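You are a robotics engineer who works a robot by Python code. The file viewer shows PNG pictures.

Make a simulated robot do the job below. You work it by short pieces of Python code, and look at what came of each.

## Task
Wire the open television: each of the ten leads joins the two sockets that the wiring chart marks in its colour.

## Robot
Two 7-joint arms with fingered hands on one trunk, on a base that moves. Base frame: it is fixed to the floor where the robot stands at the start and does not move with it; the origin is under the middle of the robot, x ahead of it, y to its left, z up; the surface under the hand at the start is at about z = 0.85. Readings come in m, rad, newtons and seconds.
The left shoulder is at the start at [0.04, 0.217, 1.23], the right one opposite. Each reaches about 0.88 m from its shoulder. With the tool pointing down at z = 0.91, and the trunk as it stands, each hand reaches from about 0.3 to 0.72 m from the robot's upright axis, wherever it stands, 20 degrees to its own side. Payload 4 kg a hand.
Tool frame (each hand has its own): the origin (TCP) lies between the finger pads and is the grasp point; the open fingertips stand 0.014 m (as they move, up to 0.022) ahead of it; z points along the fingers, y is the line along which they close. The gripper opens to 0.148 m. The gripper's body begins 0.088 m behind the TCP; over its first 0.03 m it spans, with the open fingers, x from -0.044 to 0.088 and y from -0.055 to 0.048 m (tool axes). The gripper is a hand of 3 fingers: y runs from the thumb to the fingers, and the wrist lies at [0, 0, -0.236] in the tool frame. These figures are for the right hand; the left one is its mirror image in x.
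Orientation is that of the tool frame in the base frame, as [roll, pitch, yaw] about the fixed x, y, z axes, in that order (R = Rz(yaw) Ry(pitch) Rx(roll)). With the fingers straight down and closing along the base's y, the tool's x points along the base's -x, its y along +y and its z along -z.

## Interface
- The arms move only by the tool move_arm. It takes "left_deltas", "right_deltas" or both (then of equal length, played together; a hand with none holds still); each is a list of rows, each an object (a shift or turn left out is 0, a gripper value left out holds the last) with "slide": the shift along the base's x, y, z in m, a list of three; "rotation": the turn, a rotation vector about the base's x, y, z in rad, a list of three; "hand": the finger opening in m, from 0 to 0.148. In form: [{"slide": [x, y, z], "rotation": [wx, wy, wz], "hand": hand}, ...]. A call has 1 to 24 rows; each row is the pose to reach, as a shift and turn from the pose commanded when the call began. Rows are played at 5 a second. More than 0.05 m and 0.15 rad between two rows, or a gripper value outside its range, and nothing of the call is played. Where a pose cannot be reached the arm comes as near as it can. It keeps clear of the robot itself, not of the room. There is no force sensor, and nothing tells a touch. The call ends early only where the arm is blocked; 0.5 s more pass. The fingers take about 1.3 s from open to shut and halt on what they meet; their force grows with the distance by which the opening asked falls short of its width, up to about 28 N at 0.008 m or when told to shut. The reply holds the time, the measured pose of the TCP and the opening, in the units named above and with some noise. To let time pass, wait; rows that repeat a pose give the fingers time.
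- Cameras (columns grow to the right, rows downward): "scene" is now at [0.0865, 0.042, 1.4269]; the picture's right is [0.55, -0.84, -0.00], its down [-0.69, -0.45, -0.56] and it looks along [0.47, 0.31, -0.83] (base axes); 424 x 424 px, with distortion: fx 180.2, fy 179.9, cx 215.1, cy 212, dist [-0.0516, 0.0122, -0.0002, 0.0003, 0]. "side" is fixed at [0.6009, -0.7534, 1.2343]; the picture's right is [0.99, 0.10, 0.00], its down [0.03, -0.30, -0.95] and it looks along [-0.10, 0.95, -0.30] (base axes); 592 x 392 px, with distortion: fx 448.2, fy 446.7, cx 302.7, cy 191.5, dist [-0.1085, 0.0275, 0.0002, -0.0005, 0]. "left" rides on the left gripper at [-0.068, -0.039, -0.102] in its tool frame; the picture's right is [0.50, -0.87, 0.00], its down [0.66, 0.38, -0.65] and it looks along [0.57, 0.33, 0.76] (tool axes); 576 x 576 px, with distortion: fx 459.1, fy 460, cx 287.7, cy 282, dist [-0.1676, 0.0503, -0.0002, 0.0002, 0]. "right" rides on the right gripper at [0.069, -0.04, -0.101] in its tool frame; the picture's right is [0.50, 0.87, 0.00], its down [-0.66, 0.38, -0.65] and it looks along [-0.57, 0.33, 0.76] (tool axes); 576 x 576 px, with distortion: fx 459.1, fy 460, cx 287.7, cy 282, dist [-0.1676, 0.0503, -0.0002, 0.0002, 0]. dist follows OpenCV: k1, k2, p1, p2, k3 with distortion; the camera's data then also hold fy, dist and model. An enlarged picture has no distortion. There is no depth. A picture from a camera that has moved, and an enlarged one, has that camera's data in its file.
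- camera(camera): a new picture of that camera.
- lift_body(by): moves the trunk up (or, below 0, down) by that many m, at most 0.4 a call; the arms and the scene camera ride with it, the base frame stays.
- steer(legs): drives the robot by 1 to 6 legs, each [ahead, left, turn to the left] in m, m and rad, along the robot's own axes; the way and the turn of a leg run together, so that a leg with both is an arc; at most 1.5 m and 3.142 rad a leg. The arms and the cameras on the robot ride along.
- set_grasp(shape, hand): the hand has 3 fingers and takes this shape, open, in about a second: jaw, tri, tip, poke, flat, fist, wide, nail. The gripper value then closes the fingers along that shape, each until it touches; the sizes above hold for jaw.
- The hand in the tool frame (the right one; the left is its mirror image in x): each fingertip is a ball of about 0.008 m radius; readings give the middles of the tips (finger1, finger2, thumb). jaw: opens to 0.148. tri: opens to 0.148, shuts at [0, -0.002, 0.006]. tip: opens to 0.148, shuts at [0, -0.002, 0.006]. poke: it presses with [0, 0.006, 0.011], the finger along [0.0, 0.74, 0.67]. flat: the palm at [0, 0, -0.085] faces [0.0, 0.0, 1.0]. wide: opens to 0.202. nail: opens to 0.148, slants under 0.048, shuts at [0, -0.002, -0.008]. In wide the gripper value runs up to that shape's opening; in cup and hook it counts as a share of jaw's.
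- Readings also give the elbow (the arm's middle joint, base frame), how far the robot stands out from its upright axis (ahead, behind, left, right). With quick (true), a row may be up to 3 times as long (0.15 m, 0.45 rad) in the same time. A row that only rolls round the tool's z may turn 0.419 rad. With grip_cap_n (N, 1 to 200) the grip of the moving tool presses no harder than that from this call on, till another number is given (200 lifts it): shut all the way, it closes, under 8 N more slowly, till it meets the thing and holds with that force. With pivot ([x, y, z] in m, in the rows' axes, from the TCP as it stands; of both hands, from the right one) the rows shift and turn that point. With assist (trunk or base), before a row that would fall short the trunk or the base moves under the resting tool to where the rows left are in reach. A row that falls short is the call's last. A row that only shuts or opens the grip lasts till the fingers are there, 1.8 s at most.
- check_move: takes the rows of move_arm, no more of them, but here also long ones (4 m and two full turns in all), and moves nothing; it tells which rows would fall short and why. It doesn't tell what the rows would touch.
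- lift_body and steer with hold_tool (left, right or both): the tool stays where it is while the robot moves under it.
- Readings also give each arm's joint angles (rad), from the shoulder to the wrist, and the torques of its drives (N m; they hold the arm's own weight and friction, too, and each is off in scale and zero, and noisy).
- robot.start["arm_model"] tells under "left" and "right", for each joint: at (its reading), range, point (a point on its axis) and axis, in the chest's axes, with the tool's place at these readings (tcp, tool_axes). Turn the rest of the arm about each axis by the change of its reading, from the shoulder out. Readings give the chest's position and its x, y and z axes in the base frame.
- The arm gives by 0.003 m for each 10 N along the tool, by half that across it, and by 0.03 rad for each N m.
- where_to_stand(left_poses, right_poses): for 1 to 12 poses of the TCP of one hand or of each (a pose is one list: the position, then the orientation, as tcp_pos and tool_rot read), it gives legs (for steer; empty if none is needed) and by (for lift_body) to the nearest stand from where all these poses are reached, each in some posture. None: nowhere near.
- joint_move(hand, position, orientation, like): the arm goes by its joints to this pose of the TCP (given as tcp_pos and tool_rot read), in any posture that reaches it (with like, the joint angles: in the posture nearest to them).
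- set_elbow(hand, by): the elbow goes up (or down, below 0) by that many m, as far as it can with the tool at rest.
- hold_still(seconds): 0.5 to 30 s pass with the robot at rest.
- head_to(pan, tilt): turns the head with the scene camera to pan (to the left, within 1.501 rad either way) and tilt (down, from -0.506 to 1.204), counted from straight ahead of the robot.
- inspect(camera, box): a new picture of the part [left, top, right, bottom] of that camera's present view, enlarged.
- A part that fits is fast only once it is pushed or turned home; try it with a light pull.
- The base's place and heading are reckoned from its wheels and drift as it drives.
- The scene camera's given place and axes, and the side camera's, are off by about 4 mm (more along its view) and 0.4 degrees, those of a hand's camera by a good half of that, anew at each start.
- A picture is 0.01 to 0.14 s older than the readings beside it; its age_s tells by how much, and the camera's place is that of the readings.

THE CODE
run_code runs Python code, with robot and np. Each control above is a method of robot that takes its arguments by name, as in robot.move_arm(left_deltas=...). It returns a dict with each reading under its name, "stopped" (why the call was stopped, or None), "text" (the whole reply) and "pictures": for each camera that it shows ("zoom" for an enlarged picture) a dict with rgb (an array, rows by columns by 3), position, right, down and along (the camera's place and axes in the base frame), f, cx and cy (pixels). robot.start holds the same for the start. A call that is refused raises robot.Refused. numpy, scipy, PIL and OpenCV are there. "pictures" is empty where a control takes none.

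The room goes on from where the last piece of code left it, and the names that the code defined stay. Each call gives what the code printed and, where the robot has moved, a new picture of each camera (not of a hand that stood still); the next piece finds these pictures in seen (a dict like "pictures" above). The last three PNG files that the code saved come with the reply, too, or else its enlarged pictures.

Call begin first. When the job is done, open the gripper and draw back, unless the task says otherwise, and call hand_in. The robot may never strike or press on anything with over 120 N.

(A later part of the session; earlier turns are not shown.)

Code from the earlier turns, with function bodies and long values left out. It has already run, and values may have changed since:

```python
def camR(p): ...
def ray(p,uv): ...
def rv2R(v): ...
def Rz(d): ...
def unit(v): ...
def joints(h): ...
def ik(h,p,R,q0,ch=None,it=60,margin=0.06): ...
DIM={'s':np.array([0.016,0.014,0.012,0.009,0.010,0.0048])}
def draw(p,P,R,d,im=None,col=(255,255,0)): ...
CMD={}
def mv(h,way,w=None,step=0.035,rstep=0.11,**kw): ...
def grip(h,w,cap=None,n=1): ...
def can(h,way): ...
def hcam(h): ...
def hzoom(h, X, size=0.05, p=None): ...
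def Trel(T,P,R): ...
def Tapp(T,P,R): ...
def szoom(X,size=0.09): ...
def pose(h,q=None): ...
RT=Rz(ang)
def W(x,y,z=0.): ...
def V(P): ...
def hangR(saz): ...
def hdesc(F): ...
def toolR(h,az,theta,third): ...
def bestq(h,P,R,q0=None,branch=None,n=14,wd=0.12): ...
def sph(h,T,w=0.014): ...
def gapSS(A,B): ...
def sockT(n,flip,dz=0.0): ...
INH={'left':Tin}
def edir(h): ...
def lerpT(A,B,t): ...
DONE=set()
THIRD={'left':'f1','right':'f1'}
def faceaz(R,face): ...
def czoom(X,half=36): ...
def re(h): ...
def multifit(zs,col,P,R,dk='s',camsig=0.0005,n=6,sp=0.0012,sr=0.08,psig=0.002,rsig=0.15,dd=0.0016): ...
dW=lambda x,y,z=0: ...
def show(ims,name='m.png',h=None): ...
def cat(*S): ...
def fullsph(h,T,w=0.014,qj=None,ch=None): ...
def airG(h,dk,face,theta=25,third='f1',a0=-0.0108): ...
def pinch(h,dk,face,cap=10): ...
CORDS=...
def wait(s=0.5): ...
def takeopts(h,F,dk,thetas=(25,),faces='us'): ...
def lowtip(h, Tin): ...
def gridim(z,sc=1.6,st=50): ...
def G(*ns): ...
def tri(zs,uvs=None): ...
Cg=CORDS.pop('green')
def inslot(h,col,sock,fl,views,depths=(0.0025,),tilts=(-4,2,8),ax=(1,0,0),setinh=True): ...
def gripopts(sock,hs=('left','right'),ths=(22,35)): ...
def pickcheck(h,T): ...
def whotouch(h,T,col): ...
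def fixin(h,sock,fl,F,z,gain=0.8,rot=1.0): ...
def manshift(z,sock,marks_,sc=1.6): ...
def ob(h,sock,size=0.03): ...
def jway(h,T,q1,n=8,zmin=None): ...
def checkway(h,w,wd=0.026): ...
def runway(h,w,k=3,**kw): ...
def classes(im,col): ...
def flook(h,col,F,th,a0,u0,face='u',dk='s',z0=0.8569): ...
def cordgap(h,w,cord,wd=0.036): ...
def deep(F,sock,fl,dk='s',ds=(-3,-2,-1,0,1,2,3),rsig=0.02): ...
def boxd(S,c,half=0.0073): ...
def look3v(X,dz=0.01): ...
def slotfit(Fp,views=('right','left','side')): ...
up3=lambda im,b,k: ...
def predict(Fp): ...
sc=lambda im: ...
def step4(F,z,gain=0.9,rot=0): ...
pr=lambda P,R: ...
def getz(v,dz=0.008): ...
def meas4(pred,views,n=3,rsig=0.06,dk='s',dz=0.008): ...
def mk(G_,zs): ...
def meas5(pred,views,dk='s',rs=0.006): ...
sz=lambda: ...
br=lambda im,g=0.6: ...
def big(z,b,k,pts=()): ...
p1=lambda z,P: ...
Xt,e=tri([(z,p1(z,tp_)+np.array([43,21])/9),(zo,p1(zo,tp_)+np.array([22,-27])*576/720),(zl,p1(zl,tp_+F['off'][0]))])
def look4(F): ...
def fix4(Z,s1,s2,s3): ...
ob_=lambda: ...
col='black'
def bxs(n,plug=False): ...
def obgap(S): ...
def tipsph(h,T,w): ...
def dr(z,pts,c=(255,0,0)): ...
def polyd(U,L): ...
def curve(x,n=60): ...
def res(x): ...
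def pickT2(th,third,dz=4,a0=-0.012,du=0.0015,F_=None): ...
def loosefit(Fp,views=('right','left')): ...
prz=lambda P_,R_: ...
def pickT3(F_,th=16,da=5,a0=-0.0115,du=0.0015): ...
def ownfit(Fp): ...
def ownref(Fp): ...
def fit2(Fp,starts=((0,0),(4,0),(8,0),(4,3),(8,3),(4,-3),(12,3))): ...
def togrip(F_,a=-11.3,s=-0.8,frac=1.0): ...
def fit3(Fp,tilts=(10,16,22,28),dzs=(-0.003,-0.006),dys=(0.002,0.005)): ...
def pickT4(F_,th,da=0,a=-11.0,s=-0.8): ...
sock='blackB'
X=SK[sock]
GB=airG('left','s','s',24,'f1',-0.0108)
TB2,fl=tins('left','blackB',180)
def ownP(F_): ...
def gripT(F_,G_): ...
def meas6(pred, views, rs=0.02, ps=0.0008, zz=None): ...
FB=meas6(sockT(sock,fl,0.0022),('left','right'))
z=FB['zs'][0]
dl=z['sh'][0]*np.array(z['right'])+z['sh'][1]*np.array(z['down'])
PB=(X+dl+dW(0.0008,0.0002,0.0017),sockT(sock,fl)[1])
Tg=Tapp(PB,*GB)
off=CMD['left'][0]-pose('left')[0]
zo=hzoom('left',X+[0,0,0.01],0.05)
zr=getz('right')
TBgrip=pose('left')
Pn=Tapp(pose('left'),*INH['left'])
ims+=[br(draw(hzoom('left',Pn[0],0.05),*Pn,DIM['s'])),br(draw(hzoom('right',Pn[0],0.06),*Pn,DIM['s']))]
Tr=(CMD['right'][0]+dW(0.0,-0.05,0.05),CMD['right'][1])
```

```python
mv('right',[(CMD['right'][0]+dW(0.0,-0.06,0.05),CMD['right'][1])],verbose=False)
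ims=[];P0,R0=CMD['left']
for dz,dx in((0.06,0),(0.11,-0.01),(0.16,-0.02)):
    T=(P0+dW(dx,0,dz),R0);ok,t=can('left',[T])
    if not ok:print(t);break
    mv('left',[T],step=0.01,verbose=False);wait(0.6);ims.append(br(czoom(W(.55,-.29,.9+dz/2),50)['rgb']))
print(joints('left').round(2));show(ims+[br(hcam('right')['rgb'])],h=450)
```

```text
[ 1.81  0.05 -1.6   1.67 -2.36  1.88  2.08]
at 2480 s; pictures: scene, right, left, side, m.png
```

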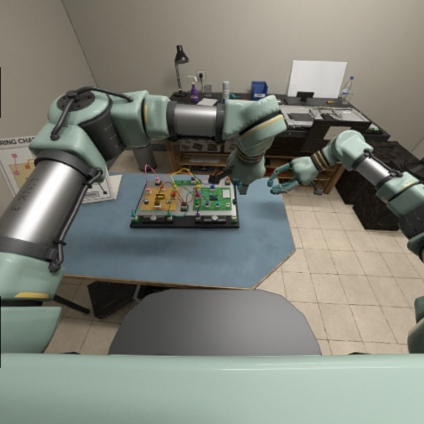

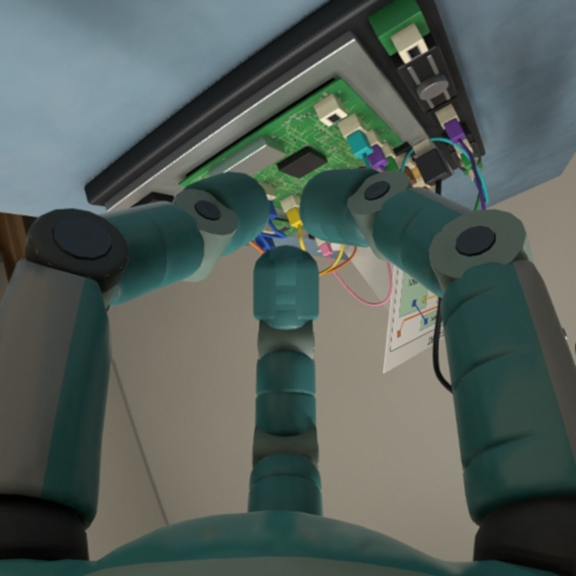

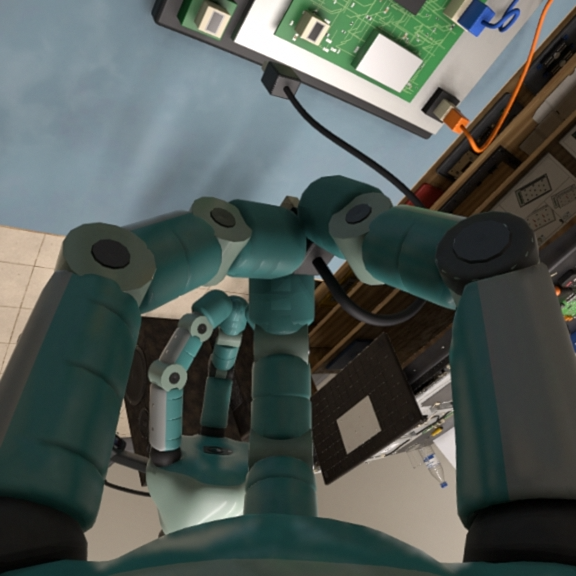

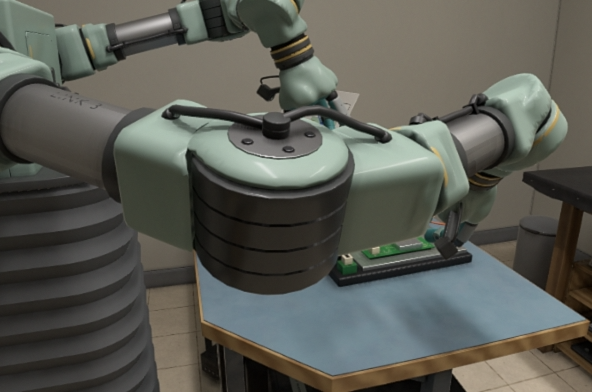

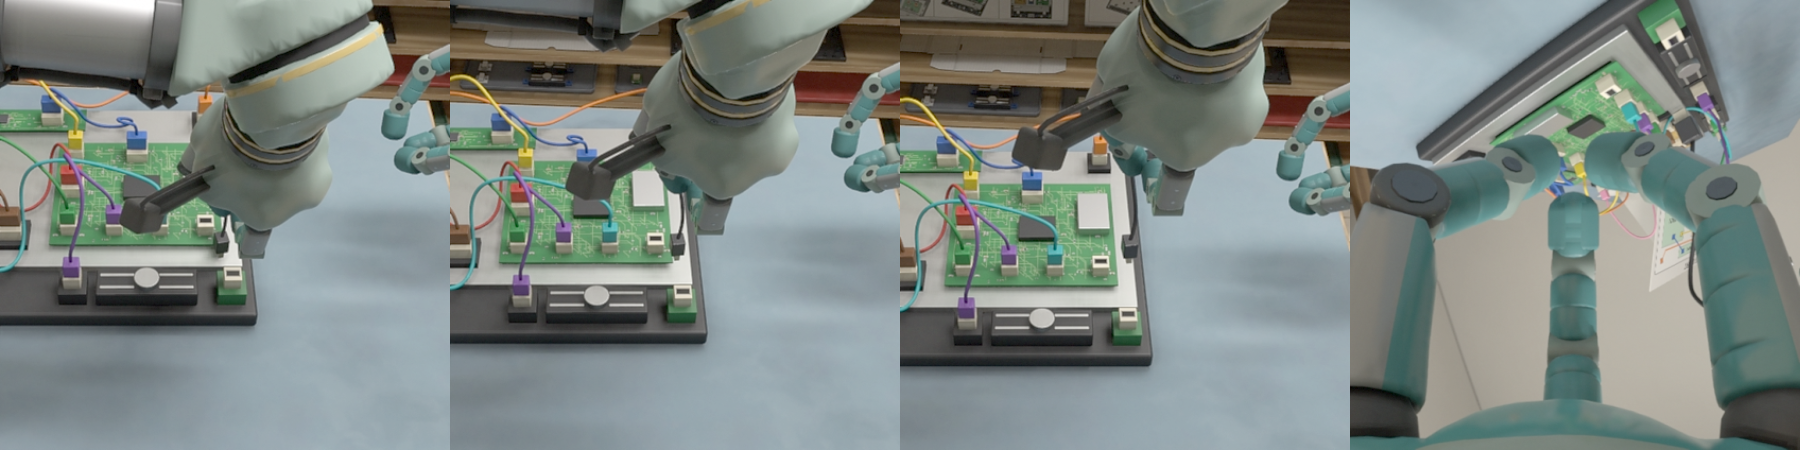

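```python
TH=(W(.49,-.24,1.17),toolR('left',105,5,'f1'));c,q1=bestq('left',*TH);w=jway('left',TH,q1,n=8);g=checkway('left',w,0.012)
if g[4]>0.03 and g[7]>0:runway('left',w,k=4,step=0.02,rstep=0.08)
wait(2.0);print(joints('left').round(2))
g0=W(.50,-.28,1.07);zc=czoom(g0,40);zl=hcam('left');zr=hcam('right')
show([br(gridim(zc,1.36)),gridim(zl,1.0),gridim(zr,1.0)],h=576)
```

```text
table 0.317 tv 0.182 cords 0.126 chart 0.462 other 0.148 margin 0.46 j6 1.85 ok 1 [ 1.99  0.18 -1.64  1.37 -1.77  1.91  0.32]
[ 1.99  0.19 -1.63  1.4  -1.78  1.91  0.34]
at 2488 s; pictures: scene, left, side, m.png
```

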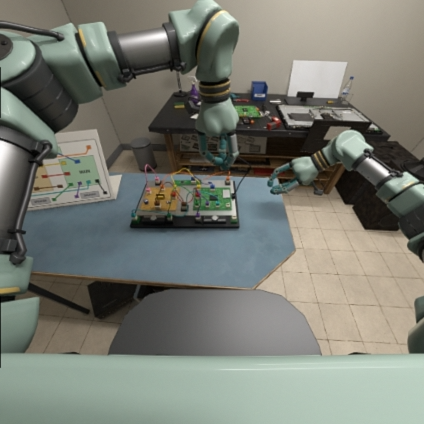

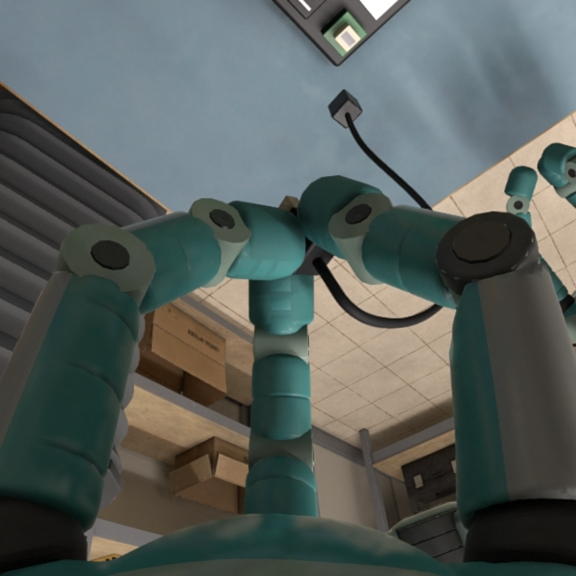

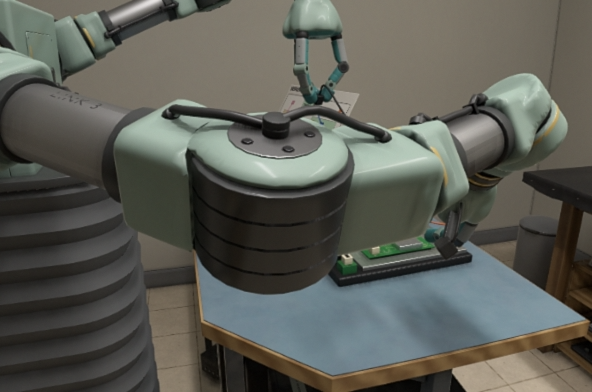

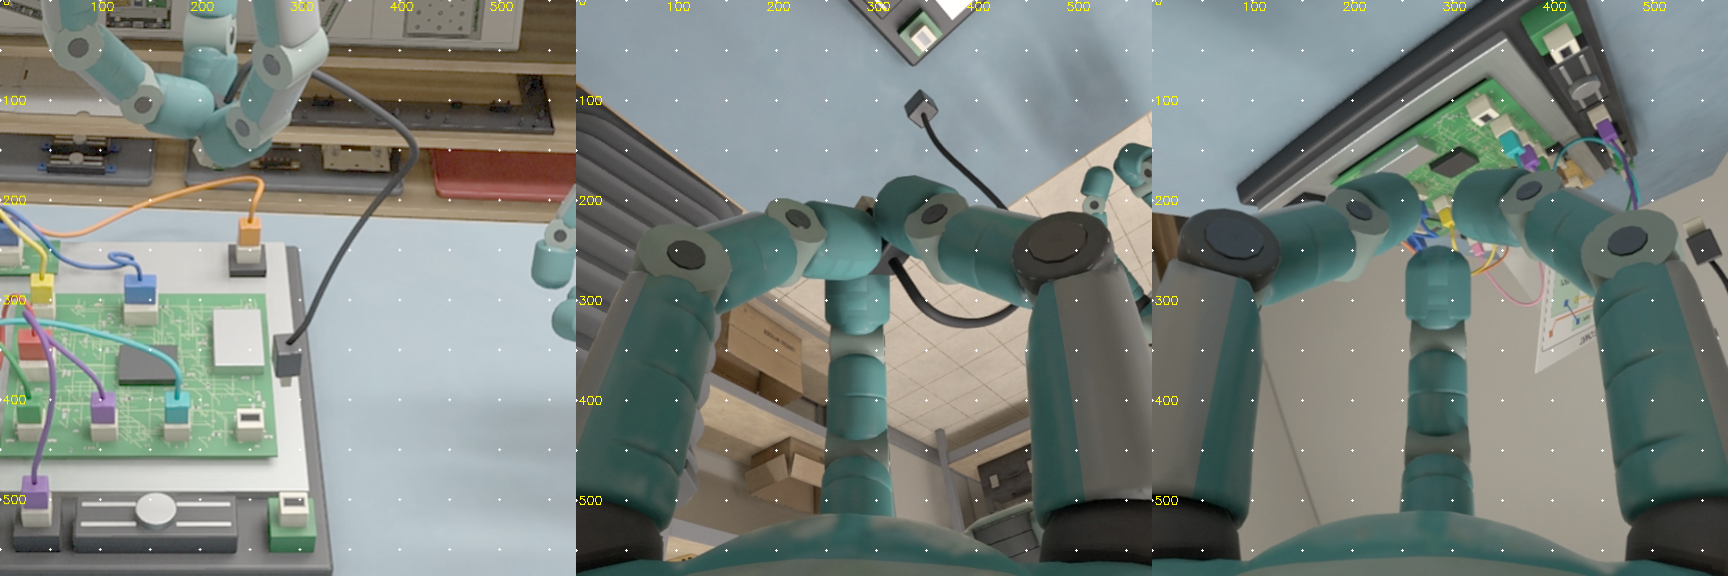

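```python
def und(z,uv):
    # undistorted pinhole copy of a pixel
    d=ray(z,uv);d=d[1] if isinstance(d,tuple) else d;v=camR(z).T@d;return np.array([z['cx'],z['cy']])+z['f']*v[:2]/v[2]
Cg,e=tri([(zc,np.array([287,357])/1.36*zc['rgb'].shape[0]/424),(zl,und(zl,(345,108))),(zr,und(zr,(550,245)))]);print(V(Cg),np.round(e,4))
def hangfit5(Cg,views=('left','right','scene'),azs=(0,45,90,135)):
    zs=[czoom(Cg,14) if v=='scene' else szoom(Cg,0.03) if v=='side' else hzoom(v,Cg,0.05) for v in views]
    c=[multifit(zs,col,Cg-[0,0,0.007],hangR(a_),'s',n=2,psig=0.004,rsig=0.2,camsig=0.002,sr=0.12) for a_ in azs]
    F_=max(c,key=lambda f:f['inl']);print([(f['inl'],round(faceaz(f['R'],'u')%180)) for f in c],hdesc(F_),'u az %.0f s az %.0f'%(faceaz(F_['R'],'u')%360,faceaz(F_['R'],'s')%360))
    F_['ims']=[br(draw(z,F_['P']+o,F_['R'],DIM['s'])) for z,o in zip(zs,F_['off'])];return F_
FA=hangfit5(Cg);show(FA['ims'],h=520)
```

```text
Traceback (most recent call last):
  File "code642", line 4, in <module>
    Cg,e=tri([(zc,np.array([287,357])/1.36*zc['rgb'].shape[0]/424),(zl,und(zl,(345,108))),(zr,und(zr,(550,245)))]);print(V(Cg),np.round(e,4))
                                                                       ~~~^^^^^^^^^^^^^^
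  File "code642", line 3, in und
    d=ray(z,uv);d=d[1] if isinstance(d,tuple) else d;v=camR(z).T@d;return np.array([z['cx'],z['cy']])+z['f']*v[:2]/v[2]
                                                       ~~~~~~~~~^~
ValueError: matmul: Input operand 1 has a mismatch in its core dimension 0, with gufunc signature (n?,k),(k,m?)->(n?,m?) (size 1 is different from 3)
at 2488 s; pictures: none, as the robot has not moved
```

```python
def und(z,uv):
    d=np.array(ray(z,uv)).reshape(-1)[-3:];v=camR(z).T@d;return np.array([z['cx'],z['cy']])+z['f']*v[:2]/v[2]
Cg,e=tri([(zc,np.array([287,357])/1.36*zc['rgb'].shape[0]/424),(zl,und(zl,(345,108))),(zr,und(zr,(550,245)))]);print(V(Cg),np.round(e,4))
def hangfit5(Cg,views=('left','right','scene'),azs=(0,45,90,135)):
    zs=[czoom(Cg,14) if v=='scene' else szoom(Cg,0.03) if v=='side' else hzoom(v,Cg,0.05) for v in views]
    c=[multifit(zs,col,Cg-[0,0,0.007],hangR(a_),'s',n=2,psig=0.004,rsig=0.2,camsig=0.002,sr=0.12) for a_ in azs]
    F_=max(c,key=lambda f:f['inl']);print([(f['inl'],round(faceaz(f['R'],'u')%180)) for f in c],hdesc(F_),'u az %.0f s az %.0f'%(faceaz(F_['R'],'u')%360,faceaz(F_['R'],'s')%360))
    F_['ims']=[br(draw(z,F_['P']+o,F_['R'],DIM['s'])) for z,o in zip(zs,F_['off'])];return F_
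FA=hangfit5(Cg);show(FA['ims'],h=520)
```

```text
[ 0.5074 -0.2845  1.025 ] [0.0002 0.0001 0.0003]
[(99, 90), (106, 108), (161, 4), (89, 46)] P(tv) [ 0.5072 -0.2842  1.0191] saz 94.4 a [ 0.039 -0.02  -0.999] inl 161/227 med 0.086 u az 184 s az 94
at 2488 s; pictures: m.png
```

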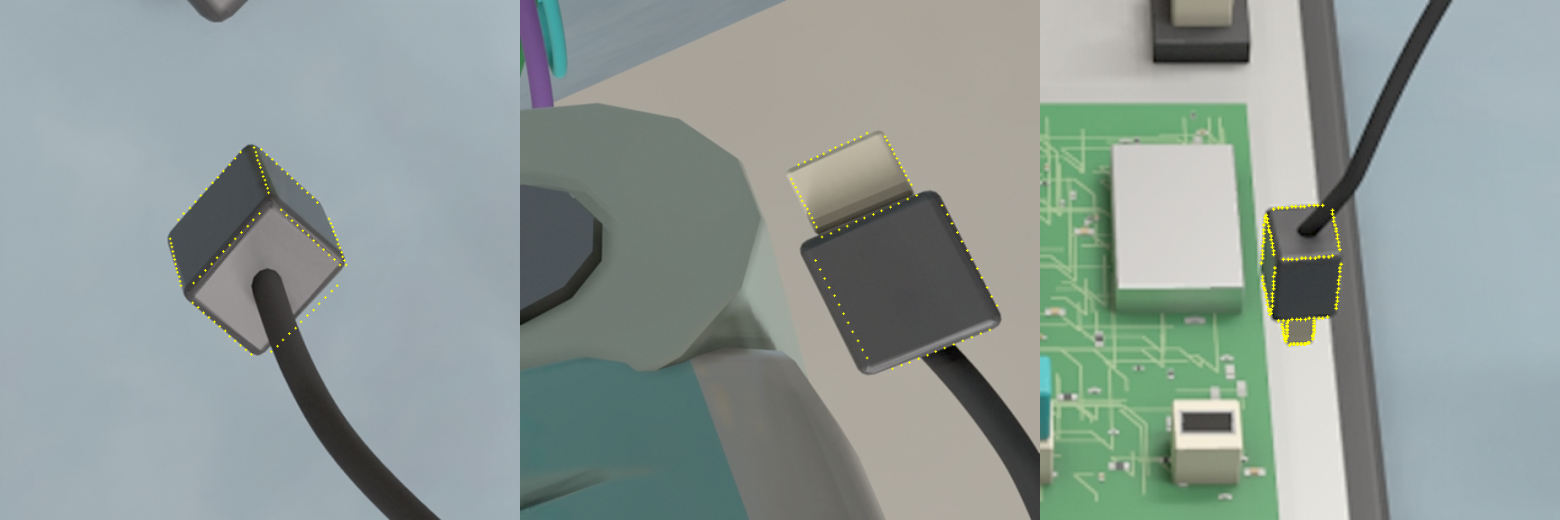

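```python
THIRD['right']='f1';takeopts('right',FA,'s',thetas=(26,32),faces='u')
for rot in(0,30,60):
    M=Rz(rot);c0=FA['P'];TL=(c0+M@(CMD['left'][0]-c0),M@CMD['left'][1]);R_=M@FA['R']
    if R_[:,1]@dW(-1,-1)<0:R_=R_@np.diag([1,-1,-1.])
    for th in(26,32):
        T=Tapp((c0,R_),*airG('right','s','u',th));c,q1=bestq('right',*T);cl,ql=bestq('left',*TL)
        if q1 is None or ql is None:print(rot,th,'no',c,cl);continue
        A=fullsph('right',T,0.036,q1);B=fullsph('left',TL,0.012,ql);print(rot,th,'az %.0f'%(faceaz(R_,'u')%360),'gap %.3f'%gapSS(A,B),'hands %.3f'%gapSS(sph('right',T,0.036),sph('left',TL,0.012)),q1.round(1),ql.round(1),'cords %.3f'%gapSS(A,cat(*[v for k,v in CORDS.items() if k!='black'])))
```

```text
u 26 az 184 cost 0.36 margin 0.47 gap -0.021 cord 0.021
u 32 az 184 cost 0.45 margin 0.39 gap 0.001 cord 0.032
0 26 az 184 gap -0.020 hands 0.010 [ 1.5  0.4 -1.4  2.   1.8 -2.1  0.1] [ 1.8  0.2 -1.4  1.4 -2.1  2.2  0.2] cords 0.100
0 32 az 184 gap 0.001 hands 0.024 [ 1.5  0.4 -1.4  2.1  1.7 -2.1  0.2] [ 1.8  0.2 -1.4  1.4 -2.1  2.2  0.2] cords 0.100
30 26 az 214 gap -0.018 hands 0.010 [ 1.4  0.6 -1.2  2.1  1.7 -1.9 -0.7] [ 1.8  0.2 -1.4  1.5 -2.1  2.2  0.9] cords 0.107
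30 32 az 214 gap -0.000 hands 0.024 [ 1.3  0.6 -1.2  2.1  1.6 -1.8 -0.7] [ 1.8  0.2 -1.4  1.5 -2.1  2.2  0.9] cords 0.107
60 26 az 244 gap 0.005 hands 0.010 [ 1.3  0.6 -1.2  1.9  1.9 -1.7 -1.5] [ 1.8  0.1 -1.3  1.4 -2.3  2.3  1.4] cords 0.113
60 32 az 244 gap 0.022 hands 0.024 [ 1.3  0.7 -1.1  1.9  1.8 -1.5 -1.6] [ 1.8  0.1 -1.3  1.4 -2.3  2.3  1.4] cords 0.114
at 2488 s; pictures: none, as the robot has not moved
```

```python
ax=np.cross([0,0,1.],dW(np.cos(np.radians(80)),np.sin(np.radians(80))))
TH=(W(.485,-.27,1.19),rv2R(ax*np.radians(38))@Rz(60)@CMD['left'][1]);print(V(TH[1][:,2]));c,q1=bestq('left',*TH);w=jway('left',TH,q1,n=8);g=checkway('left',w,0.012)
if g[4]>0.03 and g[7]>0:runway('left',w,k=4,step=0.02,rstep=0.07)
wait(2.5);print(joints('left').round(2))
g0=W(.52,-.28,1.08);zc=czoom(g0,40);zl=hcam('left');zr=hcam('right')
show([br(gridim(zc,1.36)),gridim(zl,1.0),gridim(zr,1.0)],h=576)
```

```text
[-0.0218 -0.6254 -0.78  ]
table 0.325 tv 0.260 cords 0.180 chart 0.395 other 0.220 margin 0.61 j6 1.58 ok 1 [ 1.67  0.4  -1.23  1.56 -1.69  1.58  1.57]
[ 1.68  0.4  -1.23  1.58 -1.68  1.57  1.59]
at 2499 s; pictures: scene, left, side, m.png
```

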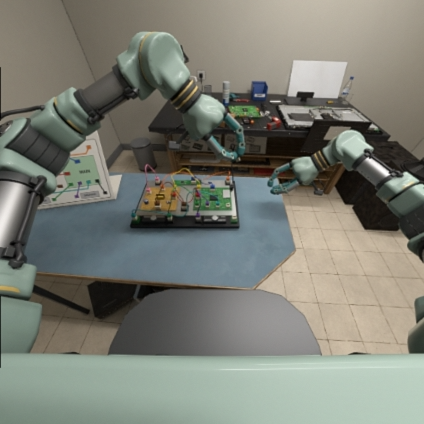

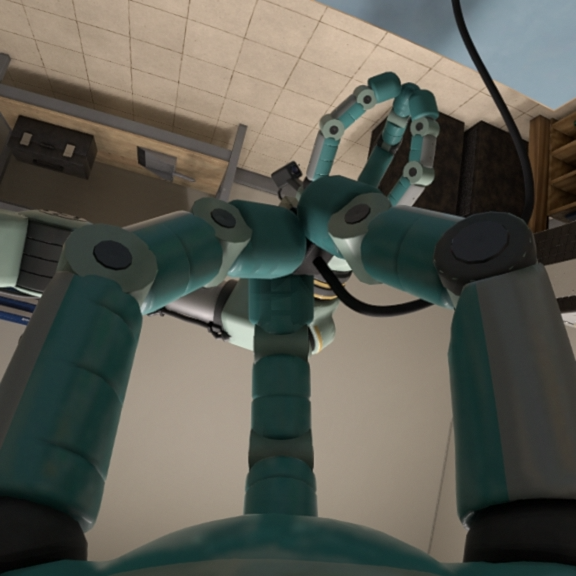

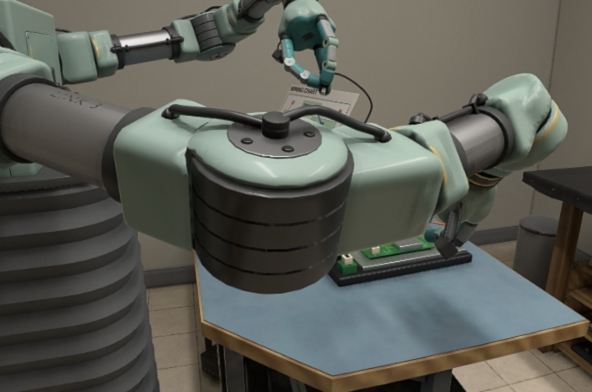

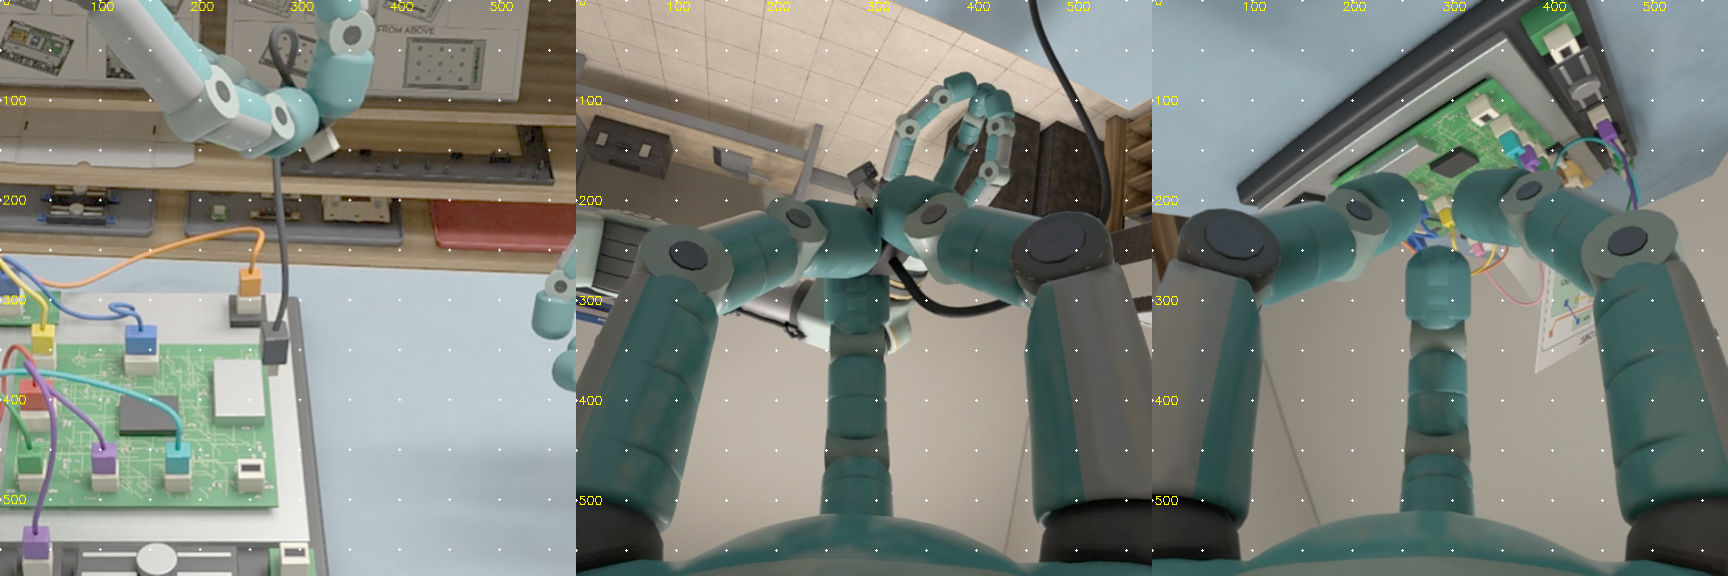

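```python
d=np.array(ray(zc,np.array([275,345])/1.36*zc['rgb'].shape[0]/424)).reshape(-1)[-3:];Cg=zc['position']+d*(1.045-zc['position'][2])/d[2];print(V(Cg))
R_=hangR(155)
if R_[:,1]@dW(0,-1)<0:R_=R_@np.diag([1,-1,-1.])
print(faceaz(R_,'u')%360)
GA=airG('right','s','u',26);T=Tapp((Cg-[0,0,0.007],R_),*GA);Tl=(T[0]-0.045*T[1][:,2]+0.05*R_[:,1],T[1])
c,q1=bestq('right',*Tl);w=jway('right',Tl,q1,n=8);g=checkway('right',w,0.036)
if g[4]>0.02 and g[7]>0 and g[2]>0.02:
    grip('right',0.036);runway('right',w,k=4);wait(1.0)
print(joints('right').round(2));zr=hcam('right');zc=czoom(Cg,30);zs_=szoom(Cg,0.12)
show([gridim(zr,1.0),br(gridim(zc,1.36)),gridim(zs_,1.0)],h=576)
```

```text
[ 0.527  -0.2784  1.045 ]
245.0
table 0.168 tv 0.139 cords 0.111 chart 0.629 other 0.054 margin 0.46 j6 1.60 ok 1 [ 1.45  0.73 -1.11  1.88  2.16 -1.81 -1.53]
[ 1.44  0.74 -1.1   1.91  2.16 -1.82 -1.51]
at 2514 s; pictures: scene, right, side, m.png
```

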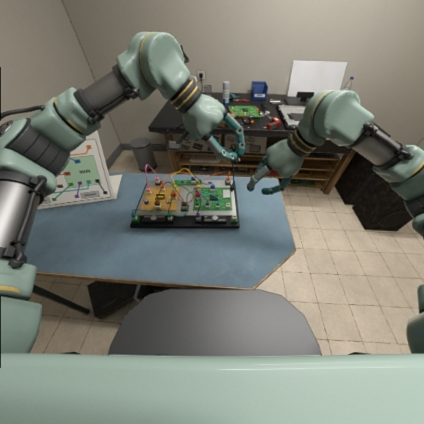

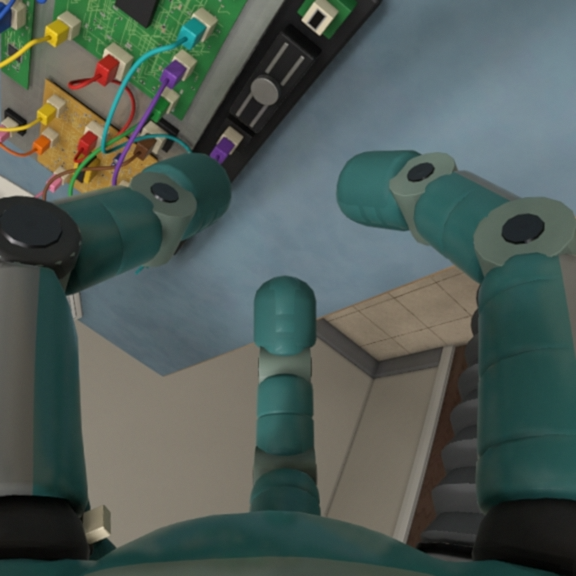

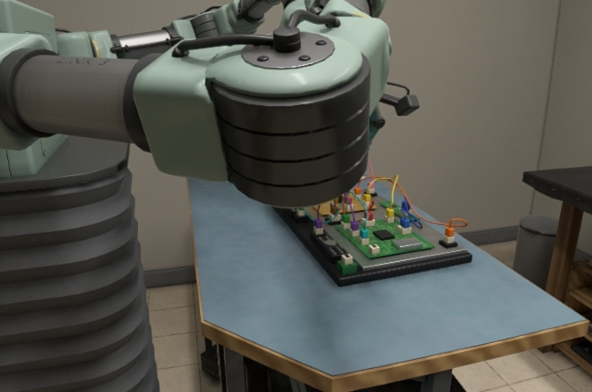

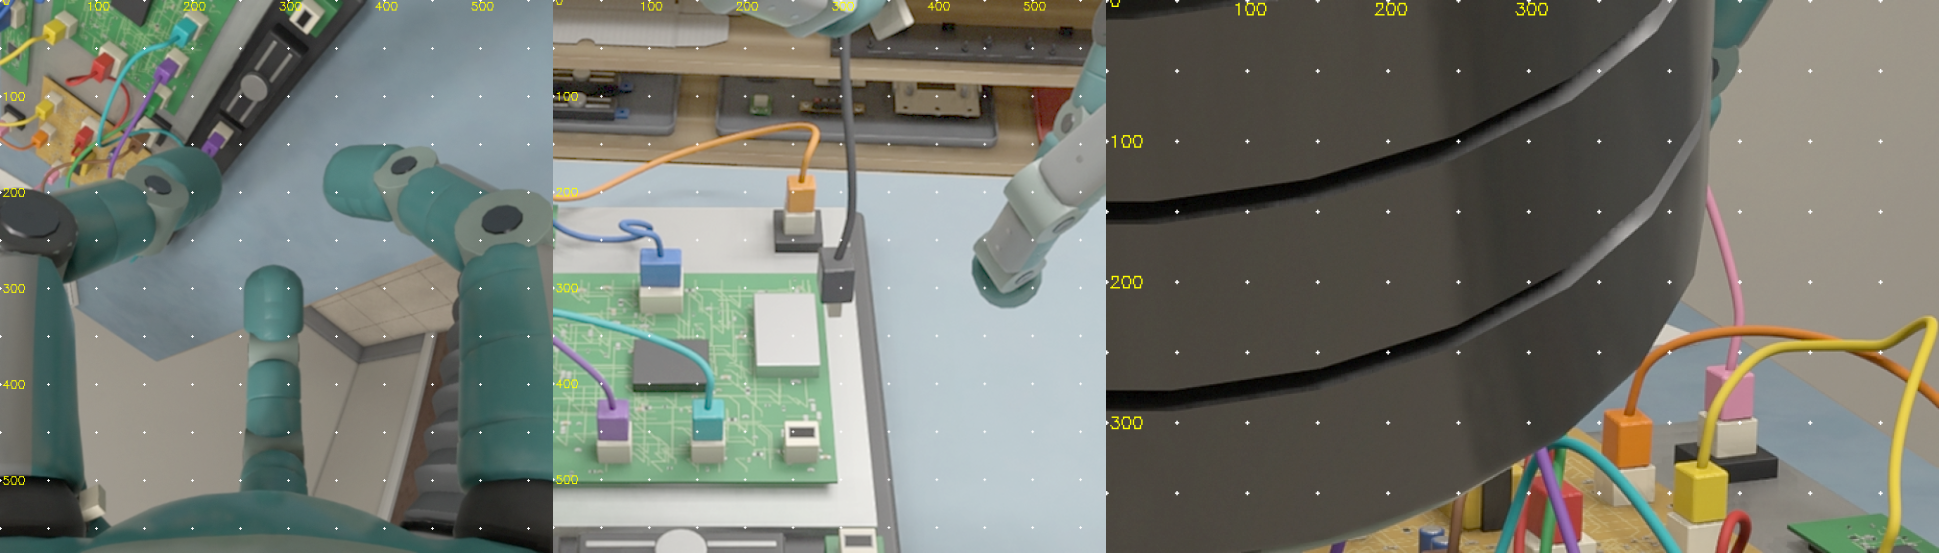

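```python
zr=hcam('right');v0=unit(Cg-zr['position']);v1=unit(np.array(ray(zr,(288,120))).reshape(-1)[-3:]);axv=np.cross(v1,v0);M=rv2R(unit(axv)*np.arcsin(np.linalg.norm(axv)))
cp=zr['position'];T2=(cp+M@(CMD['right'][0]-cp)-0.035*v0,M@CMD['right'][1]);print(V(T2[0]),V(T2[1][:,2]),'to plug %.3f'%gapSS(sph('right',T2,0.036),(np.array([Cg+[0,0,k*0.02] for k in range(6)]),np.full(6,0.01))))
w=[lerpT(CMD['right'],T2,t) for t in(.33,.66,1)];g=checkway('right',w,0.036)
if g[4]>0.015 and g[7]>0:runway('right',w);wait(0.7)
zr=hcam('right');zc=czoom(Cg,14)
show([gridim(zr,1.0),br(gridim(zc,1.36))],h=576)
```

```text
[ 0.5019 -0.3628  1.1376] [ 0.2681  0.5932 -0.7591] to plug 0.054
table 0.246 tv 0.190 cords 0.147 chart 0.635 other 0.048 margin 0.62 j6 1.65 ok 1 [ 1.35  0.83 -0.92  1.9   2.16 -1.65 -1.62]
at 2523 s; pictures: scene, right, side, m.png
```

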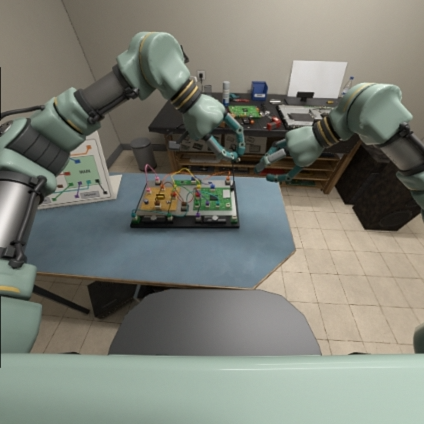

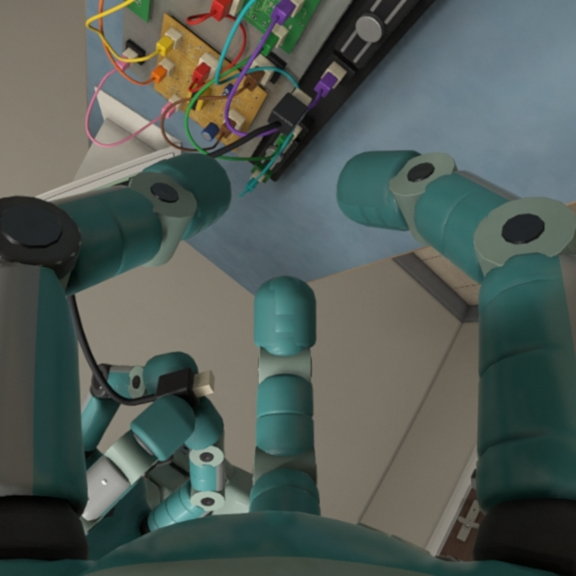

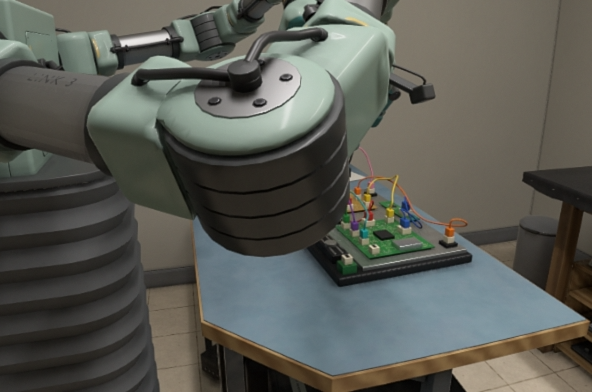

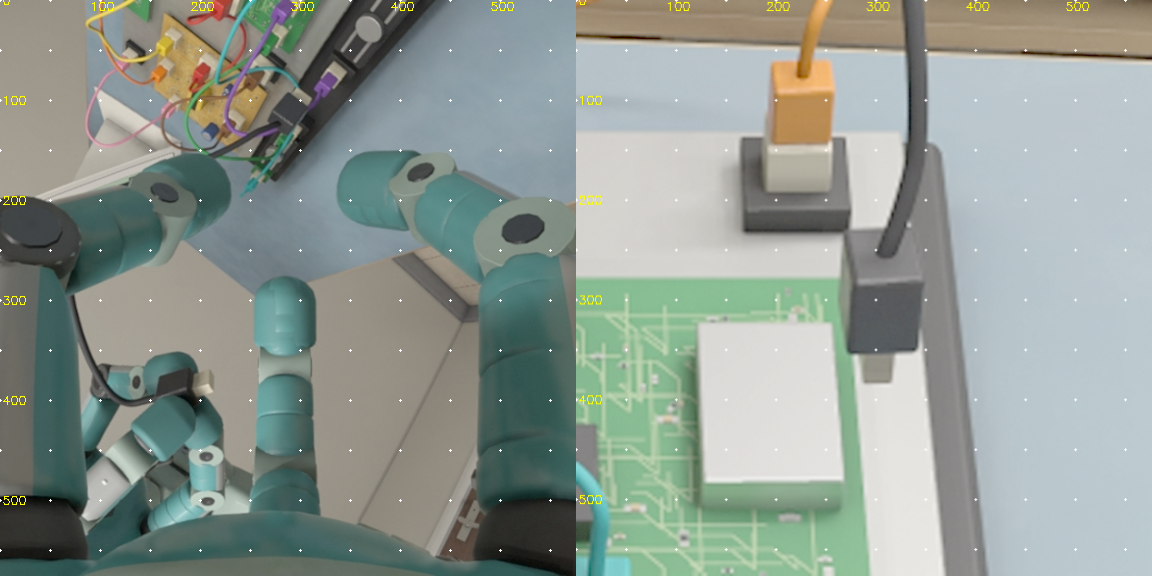

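```python
Cg,e=tri([(zc,np.array([303,300])/1.36*zc['rgb'].shape[0]/424),(zr,und(zr,(290,110)))]);print(V(Cg),np.round(e,4))
FA=hangfit5(Cg,('right','scene'));takeopts('right',FA,'s',thetas=(24,30),faces='us');show(FA['ims'],h=520)
```

```text
[ 0.5298 -0.28    1.0386] [0.0005 0.0005]
[(69, 88), (51, 149), (141, 2), (51, 46)] P(tv) [ 0.53   -0.2801  1.0336] saz 92.2 a [ 0.031 -0.014 -0.999] inl 141/189 med 0.068 u az 182 s az 92
u 24 az 182 cost 0.24 margin 0.60 gap -0.021 cord 0.012
u 30 az 182 cost 0.26 margin 0.51 gap -0.022 cord 0.023
s 24 az 92 cost 0.94 margin 0.40 gap -0.064 cord 0.007
s 24 az 272 cost 0.09 margin 0.66 gap 0.020 cord 0.031
s 30 az 92 cost 1.20 margin 0.33 gap -0.061 cord 0.018
s 30 az 272 cost 0.08 margin 0.67 gap 0.031 cord 0.041
at 2528 s; pictures: m.png
```

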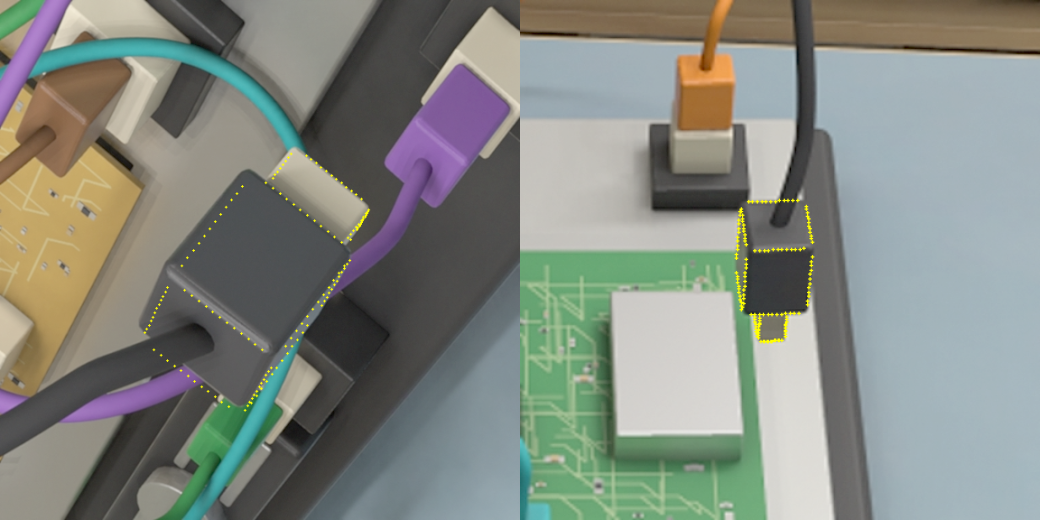

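```python
for rot in(30,45,60,75):
    M=Rz(rot);c0=FA['P'];TL=(c0+M@(CMD['left'][0]-c0),M@CMD['left'][1]);R_=M@FA['R']
    if R_[:,1]@dW(-1,-1)<0:R_=R_@np.diag([1,-1,-1.])
    ql=joints('left')
    for t in(.33,.66,1):ql,ok=ik('left',c0+Rz(rot*t)@(CMD['left'][0]-c0),Rz(rot*t)@CMD['left'][1],ql,it=30)
    for th in(26,32):
        T=Tapp((c0,R_),*airG('right','s','u',th));c,q1=bestq('right',*T)
        A=fullsph('right',T,0.036,q1);B=cat(fullsph('left',TL,0.012,ql));Pp=Tapp(TL,*INH['left'])[0];B=cat(B,(np.array([Pp]),np.array([0.012])))
        print(rot,th,ok,'az %.0f'%(faceaz(R_,'u')%360),'gap %.3f'%gapSS(A,B),'hands %.3f'%gapSS(sph('right',T,0.036),sph('left',TL,0.012)),q1.round(1),ql.round(1))
```

```text
30 26 True az 212 gap -0.015 hands -0.015 [ 1.4  0.5 -1.2  2.   1.8 -1.9 -0.7] [ 1.7  0.4 -1.3  1.8 -2.   1.5  2.4]
30 32 True az 212 gap -0.001 hands -0.001 [ 1.3  0.5 -1.1  2.   1.6 -1.9 -0.7] [ 1.7  0.4 -1.3  1.8 -2.   1.5  2.4]
45 26 True az 227 gap -0.015 hands -0.015 [ 1.3  0.5 -1.1  1.9  1.8 -1.9 -1.1] [ 1.8  0.3 -1.3  1.9 -2.2  1.6  2.8]
45 32 True az 227 gap -0.001 hands -0.001 [ 1.3  0.6 -1.1  2.   1.7 -1.7 -1.1] [ 1.8  0.3 -1.3  1.9 -2.2  1.6  2.8]
60 26 True az 242 gap -0.015 hands -0.015 [ 1.3  0.6 -1.1  1.8  1.9 -1.8 -1.5] [ 1.8  0.2 -1.3  1.8 -2.5  1.8  2.9]
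60 32 True az 242 gap -0.001 hands -0.001 [ 1.3  0.6 -1.1  1.9  1.9 -1.6 -1.5] [ 1.8  0.2 -1.3  1.8 -2.5  1.8  2.9]
75 26 False az 257 gap -0.015 hands -0.015 [ 1.3  0.5 -1.1  1.7  2.1 -1.8 -1.8] [ 1.7  0.1 -1.2  1.8 -2.8  2.2  2.9]
75 32 False az 257 gap -0.001 hands -0.001 [ 1.3  0.6 -1.   1.7  2.  -1.7 -1.9] [ 1.7  0.1 -1.2  1.8 -2.8  2.2  2.9]
at 2528 s; pictures: none, as the robot has not moved
```

```python
for azb in(160,175,190):
  for ph in(5,-15,-30):
    for sd in(0,12):
        R_h=toolR('left',azb,ph,'f1');ax=np.cross([0,0,1.],dW(np.cos(np.radians(azb-90)),np.sin(np.radians(azb-90))));R_h=rv2R(ax*np.radians(sd))@R_h
        TL=(W(.45,-.26,1.19),R_h);fr=dW(np.cos(np.radians(azb+185)),np.sin(np.radians(azb+185)))
        c0=TL[0]+0.047*fr-[0,0,0.151+(5-ph)*0.0005];uaz=azb+79-1.6*sd;R_=hangR(uaz-90)
        if R_[:,1]@dW(np.cos(np.radians(uaz)),np.sin(np.radians(uaz)))<0:R_=R_@np.diag([1,-1,-1.])
        cl,ql=bestq('left',*TL);T=Tapp((c0,R_),*airG('right','s','u',26));c,q1=bestq('right',*T)
        if ql is None or q1 is None:print(azb,ph,sd,'no');continue
        print(azb,ph,sd,'u az %.0f'%uaz,'gap %.3f'%gapSS(fullsph('right',T,0.036,q1),fullsph('left',TL,0.012,ql)),ql.round(1))
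```

```text
160 5 0 u az 239 gap -0.005 [ 1.8  0.1 -1.3  1.5 -2.3  2.4  1.2]
160 5 12 u az 220 gap -0.021 [ 1.8  0.2 -1.3  1.5 -2.   2.1  1.4]
160 -15 0 u az 239 gap -0.015 [ 2.  -0.  -1.6  1.1 -1.9  2.4  0.9]
160 -15 12 u az 220 gap -0.019 [ 1.9  0.1 -1.5  1.1 -1.8  2.3  1. ]
160 -30 0 u az 239 gap -0.016 [ 2.1 -0.3 -2.5  0.6 -1.5  2.8  0.1]
160 -30 12 u az 220 gap -0.016 [ 2.  -0.2 -2.1  0.7 -1.5  2.7  0.3]
175 5 0 u az 254 gap 0.005 [ 1.8  0.1 -1.3  1.5 -2.3  2.4  1.5]
175 5 12 u az 235 gap -0.013 [ 1.8  0.2 -1.3  1.6 -2.1  2.1  1.7]
175 -15 0 u az 254 gap -0.003 [ 1.9  0.  -1.6  1.1 -1.9  2.4  1.2]
175 -15 12 u az 235 gap -0.014 [ 1.9  0.1 -1.4  1.2 -1.8  2.3  1.3]
175 -30 0 u az 254 gap -0.007 [ 2.  -0.2 -2.1  0.7 -1.6  2.6  0.7]
175 -30 12 u az 235 gap -0.013 [ 1.9 -0.  -1.8  0.8 -1.6  2.5  0.9]
190 5 0 u az 269 gap 0.005 [ 1.8  0.1 -1.3  1.5 -2.3  2.4  1.7]
190 5 12 u az 250 gap -0.003 [ 1.8  0.2 -1.2  1.6 -2.1  2.1  2. ]
190 -15 0 u az 269 gap 0.004 [ 1.9  0.1 -1.5  1.1 -2.   2.4  1.5]
190 -15 12 u az 250 gap -0.005 [ 1.8  0.2 -1.3  1.3 -1.9  2.2  1.7]
190 -30 0 u az 269 gap 0.003 [ 2.  -0.  -1.8  0.8 -1.6  2.5  1.2]
190 -30 12 u az 250 gap -0.005 [ 1.8  0.1 -1.4  1.  -1.7  2.3  1.4]
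at 2528 s; pictures: none, as the robot has not moved
```

```python
ax=np.cross([0,0,1.],dW(np.cos(np.radians(80)),np.sin(np.radians(80))))
TH=(W(.485,-.28,1.20),rv2R(ax*np.radians(45))@CMD['left'][1]);print(V(TH[1][:,2]));c,q1=bestq('left',*TH);w=[lerpT(CMD['left'],TH,t) for t in np.arange(1,7)/6];g=checkway('left',w,0.012)
if g[4]>0.03 and g[7]>0 and g[3]>0.05:runway('left',w,k=3,step=0.02,rstep=0.06)
wait(3.0);print(joints('left').round(2))
zr=hcam('right');zc=czoom(Cg,24)
show([gridim(zr,1.0),br(gridim(zc,1.36))],h=576)
```

```text
[-0.0861 -0.9898 -0.1133]
table 0.158 tv 0.174 cords 0.140 chart 0.329 other 0.050 margin 0.84 j6 1.12 ok 1 [ 1.11  0.45 -0.8   1.66 -1.36  1.12  1.45]
[ 1.12  0.46 -0.81  1.68 -1.36  1.11  1.47]
at 2543 s; pictures: scene, left, side, m.png
```

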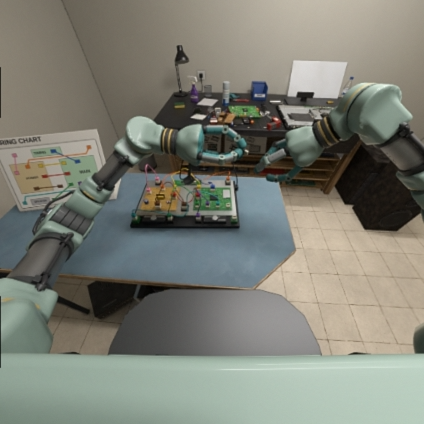

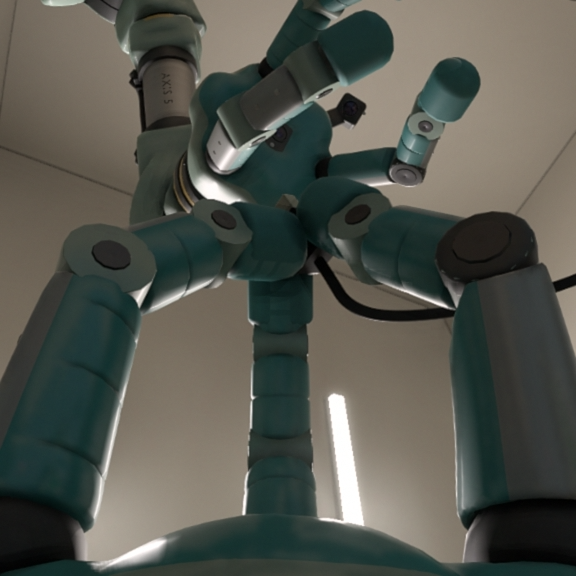

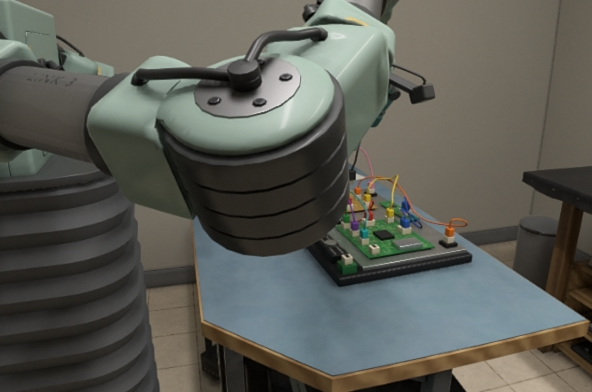

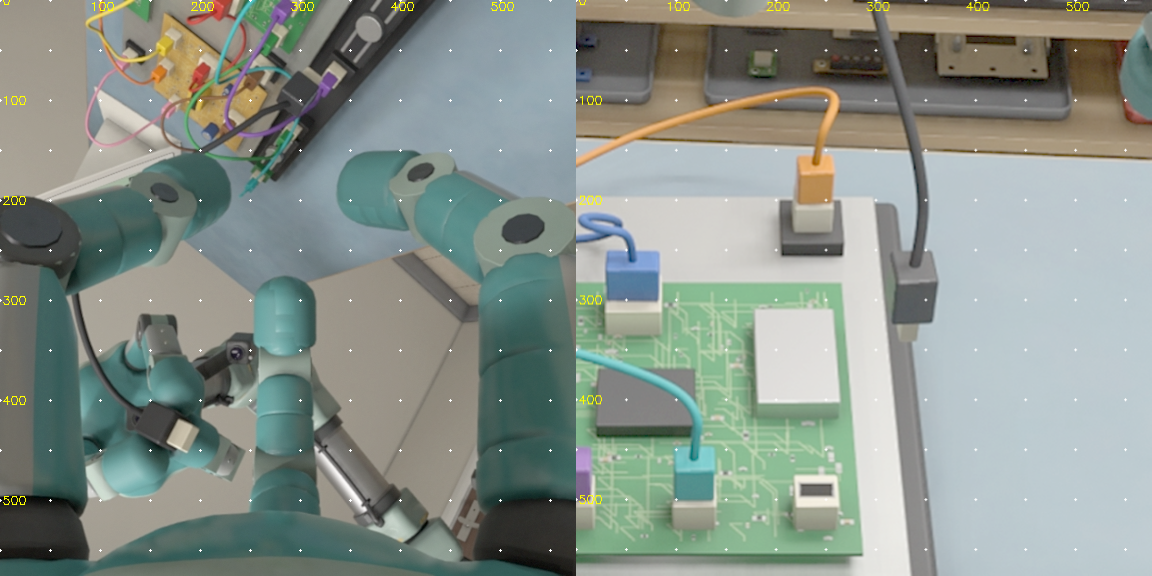

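```python
Cg,e=tri([(zc,np.array([337,285])/1.36*zc['rgb'].shape[0]/424),(zr,und(zr,(298,90)))]);print(V(Cg),np.round(e,4))
FA=hangfit5(Cg,('right','scene'));takeopts('right',FA,'s',thetas=(24,30),faces='us')
R_=FA['R'] if FA['R'][:,1]@dW(-1,0)>0 else FA['R']@np.diag([1,-1,-1.]);T=Tapp((FA['P'],R_),*airG('right','s','u',26));q1=bestq('right',*T)[1];A=fullsph('right',T,0.036,q1)
for rot in(0,-15,-30,-45):
  for roll in(0,-30,-60,30):
    M=Rz(rot);c0=FA['P'];TL=(c0+M@(CMD['left'][0]-c0),M@CMD['left'][1]@Rz(roll));cl,ql=bestq('left',*TL)
    if ql is None:print(rot,roll,'no');continue
    print(rot,roll,'front',V(-TL[1]@edir('left')).round(2),'gap %.3f'%gapSS(A,fullsph('left',TL,0.012,ql)),ql.round(1))
show(FA['ims'],h=420)
```

```text
[ 0.5329 -0.2949  1.0385] [0.0008 0.0008]
[(85, 95), (79, 4), (123, 5), (150, 4)] P(tv) [ 0.531  -0.2942  1.0334] saz 93.7 a [ 0.017 -0.009 -1.   ] inl 150/184 med 0.060 u az 184 s az 94
u 24 az 184 cost 0.22 margin 0.59 gap -0.017 cord 0.017
u 30 az 184 cost 0.23 margin 0.50 gap -0.005 cord 0.027
s 24 az 94 cost 0.88 margin 0.41 gap -0.050 cord -0.008
s 24 az 274 cost 0.10 margin 0.62 gap 0.035 cord 0.040
s 30 az 94 cost 1.06 margin 0.37 gap -0.051 cord 0.004
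s 30 az 274 cost 0.09 margin 0.62 gap 0.046 cord 0.048
0 0 front [ 0.99 -0.1   0.1 ] gap -0.011 [ 1.1  0.5 -0.8  1.7 -1.4  1.1  1.4]
0 -30 front [ 0.91 -0.03 -0.41] gap -0.016 [ 1.1  0.4 -0.8  1.7 -1.4  1.1  2. ]
0 -60 front [ 0.59  0.04 -0.81] gap -0.023 [ 1.1  0.5 -0.8  1.7 -1.3  1.1  2.5]
0 30 front [ 0.8  -0.14  0.58] gap -0.017 [ 1.1  0.4 -0.8  1.7 -1.4  1.2  0.9]
-15 0 front [ 0.93 -0.35  0.1 ] gap 0.000 [ 1.2  0.4 -0.9  1.3 -1.2  1.5  1. ]
-15 -30 front [ 0.87 -0.27 -0.41] gap -0.005 [ 1.2  0.4 -0.8  1.3 -1.3  1.6  1.5]
-15 -60 front [ 0.58 -0.11 -0.81] gap -0.010 [ 1.2  0.4 -0.9  1.3 -1.2  1.5  2. ]
-15 30 front [ 0.74 -0.34  0.58] gap -0.006 [ 1.2  0.4 -0.9  1.3 -1.2  1.5  0.5]
-30 0 front [ 0.81 -0.58  0.1 ] gap 0.008 [ 1.4  0.2 -0.9  0.8 -1.4  2.1  0.5]
-30 -30 front [ 0.77 -0.48 -0.41] gap 0.006 [ 1.4  0.2 -1.   0.8 -1.3  2.1  1. ]
-30 -60 front [ 0.53 -0.26 -0.81] gap 0.003 [ 1.4  0.2 -1.   0.8 -1.3  2.1  1.5]
-30 30 front [ 0.63 -0.52  0.58] gap 0.004 [ 1.4  0.2 -1.   0.8 -1.3  2.1 -0. ]
-45 0 no
-45 -30 no
-45 -60 no
-45 30 no
at 2543 s; pictures: m.png
```

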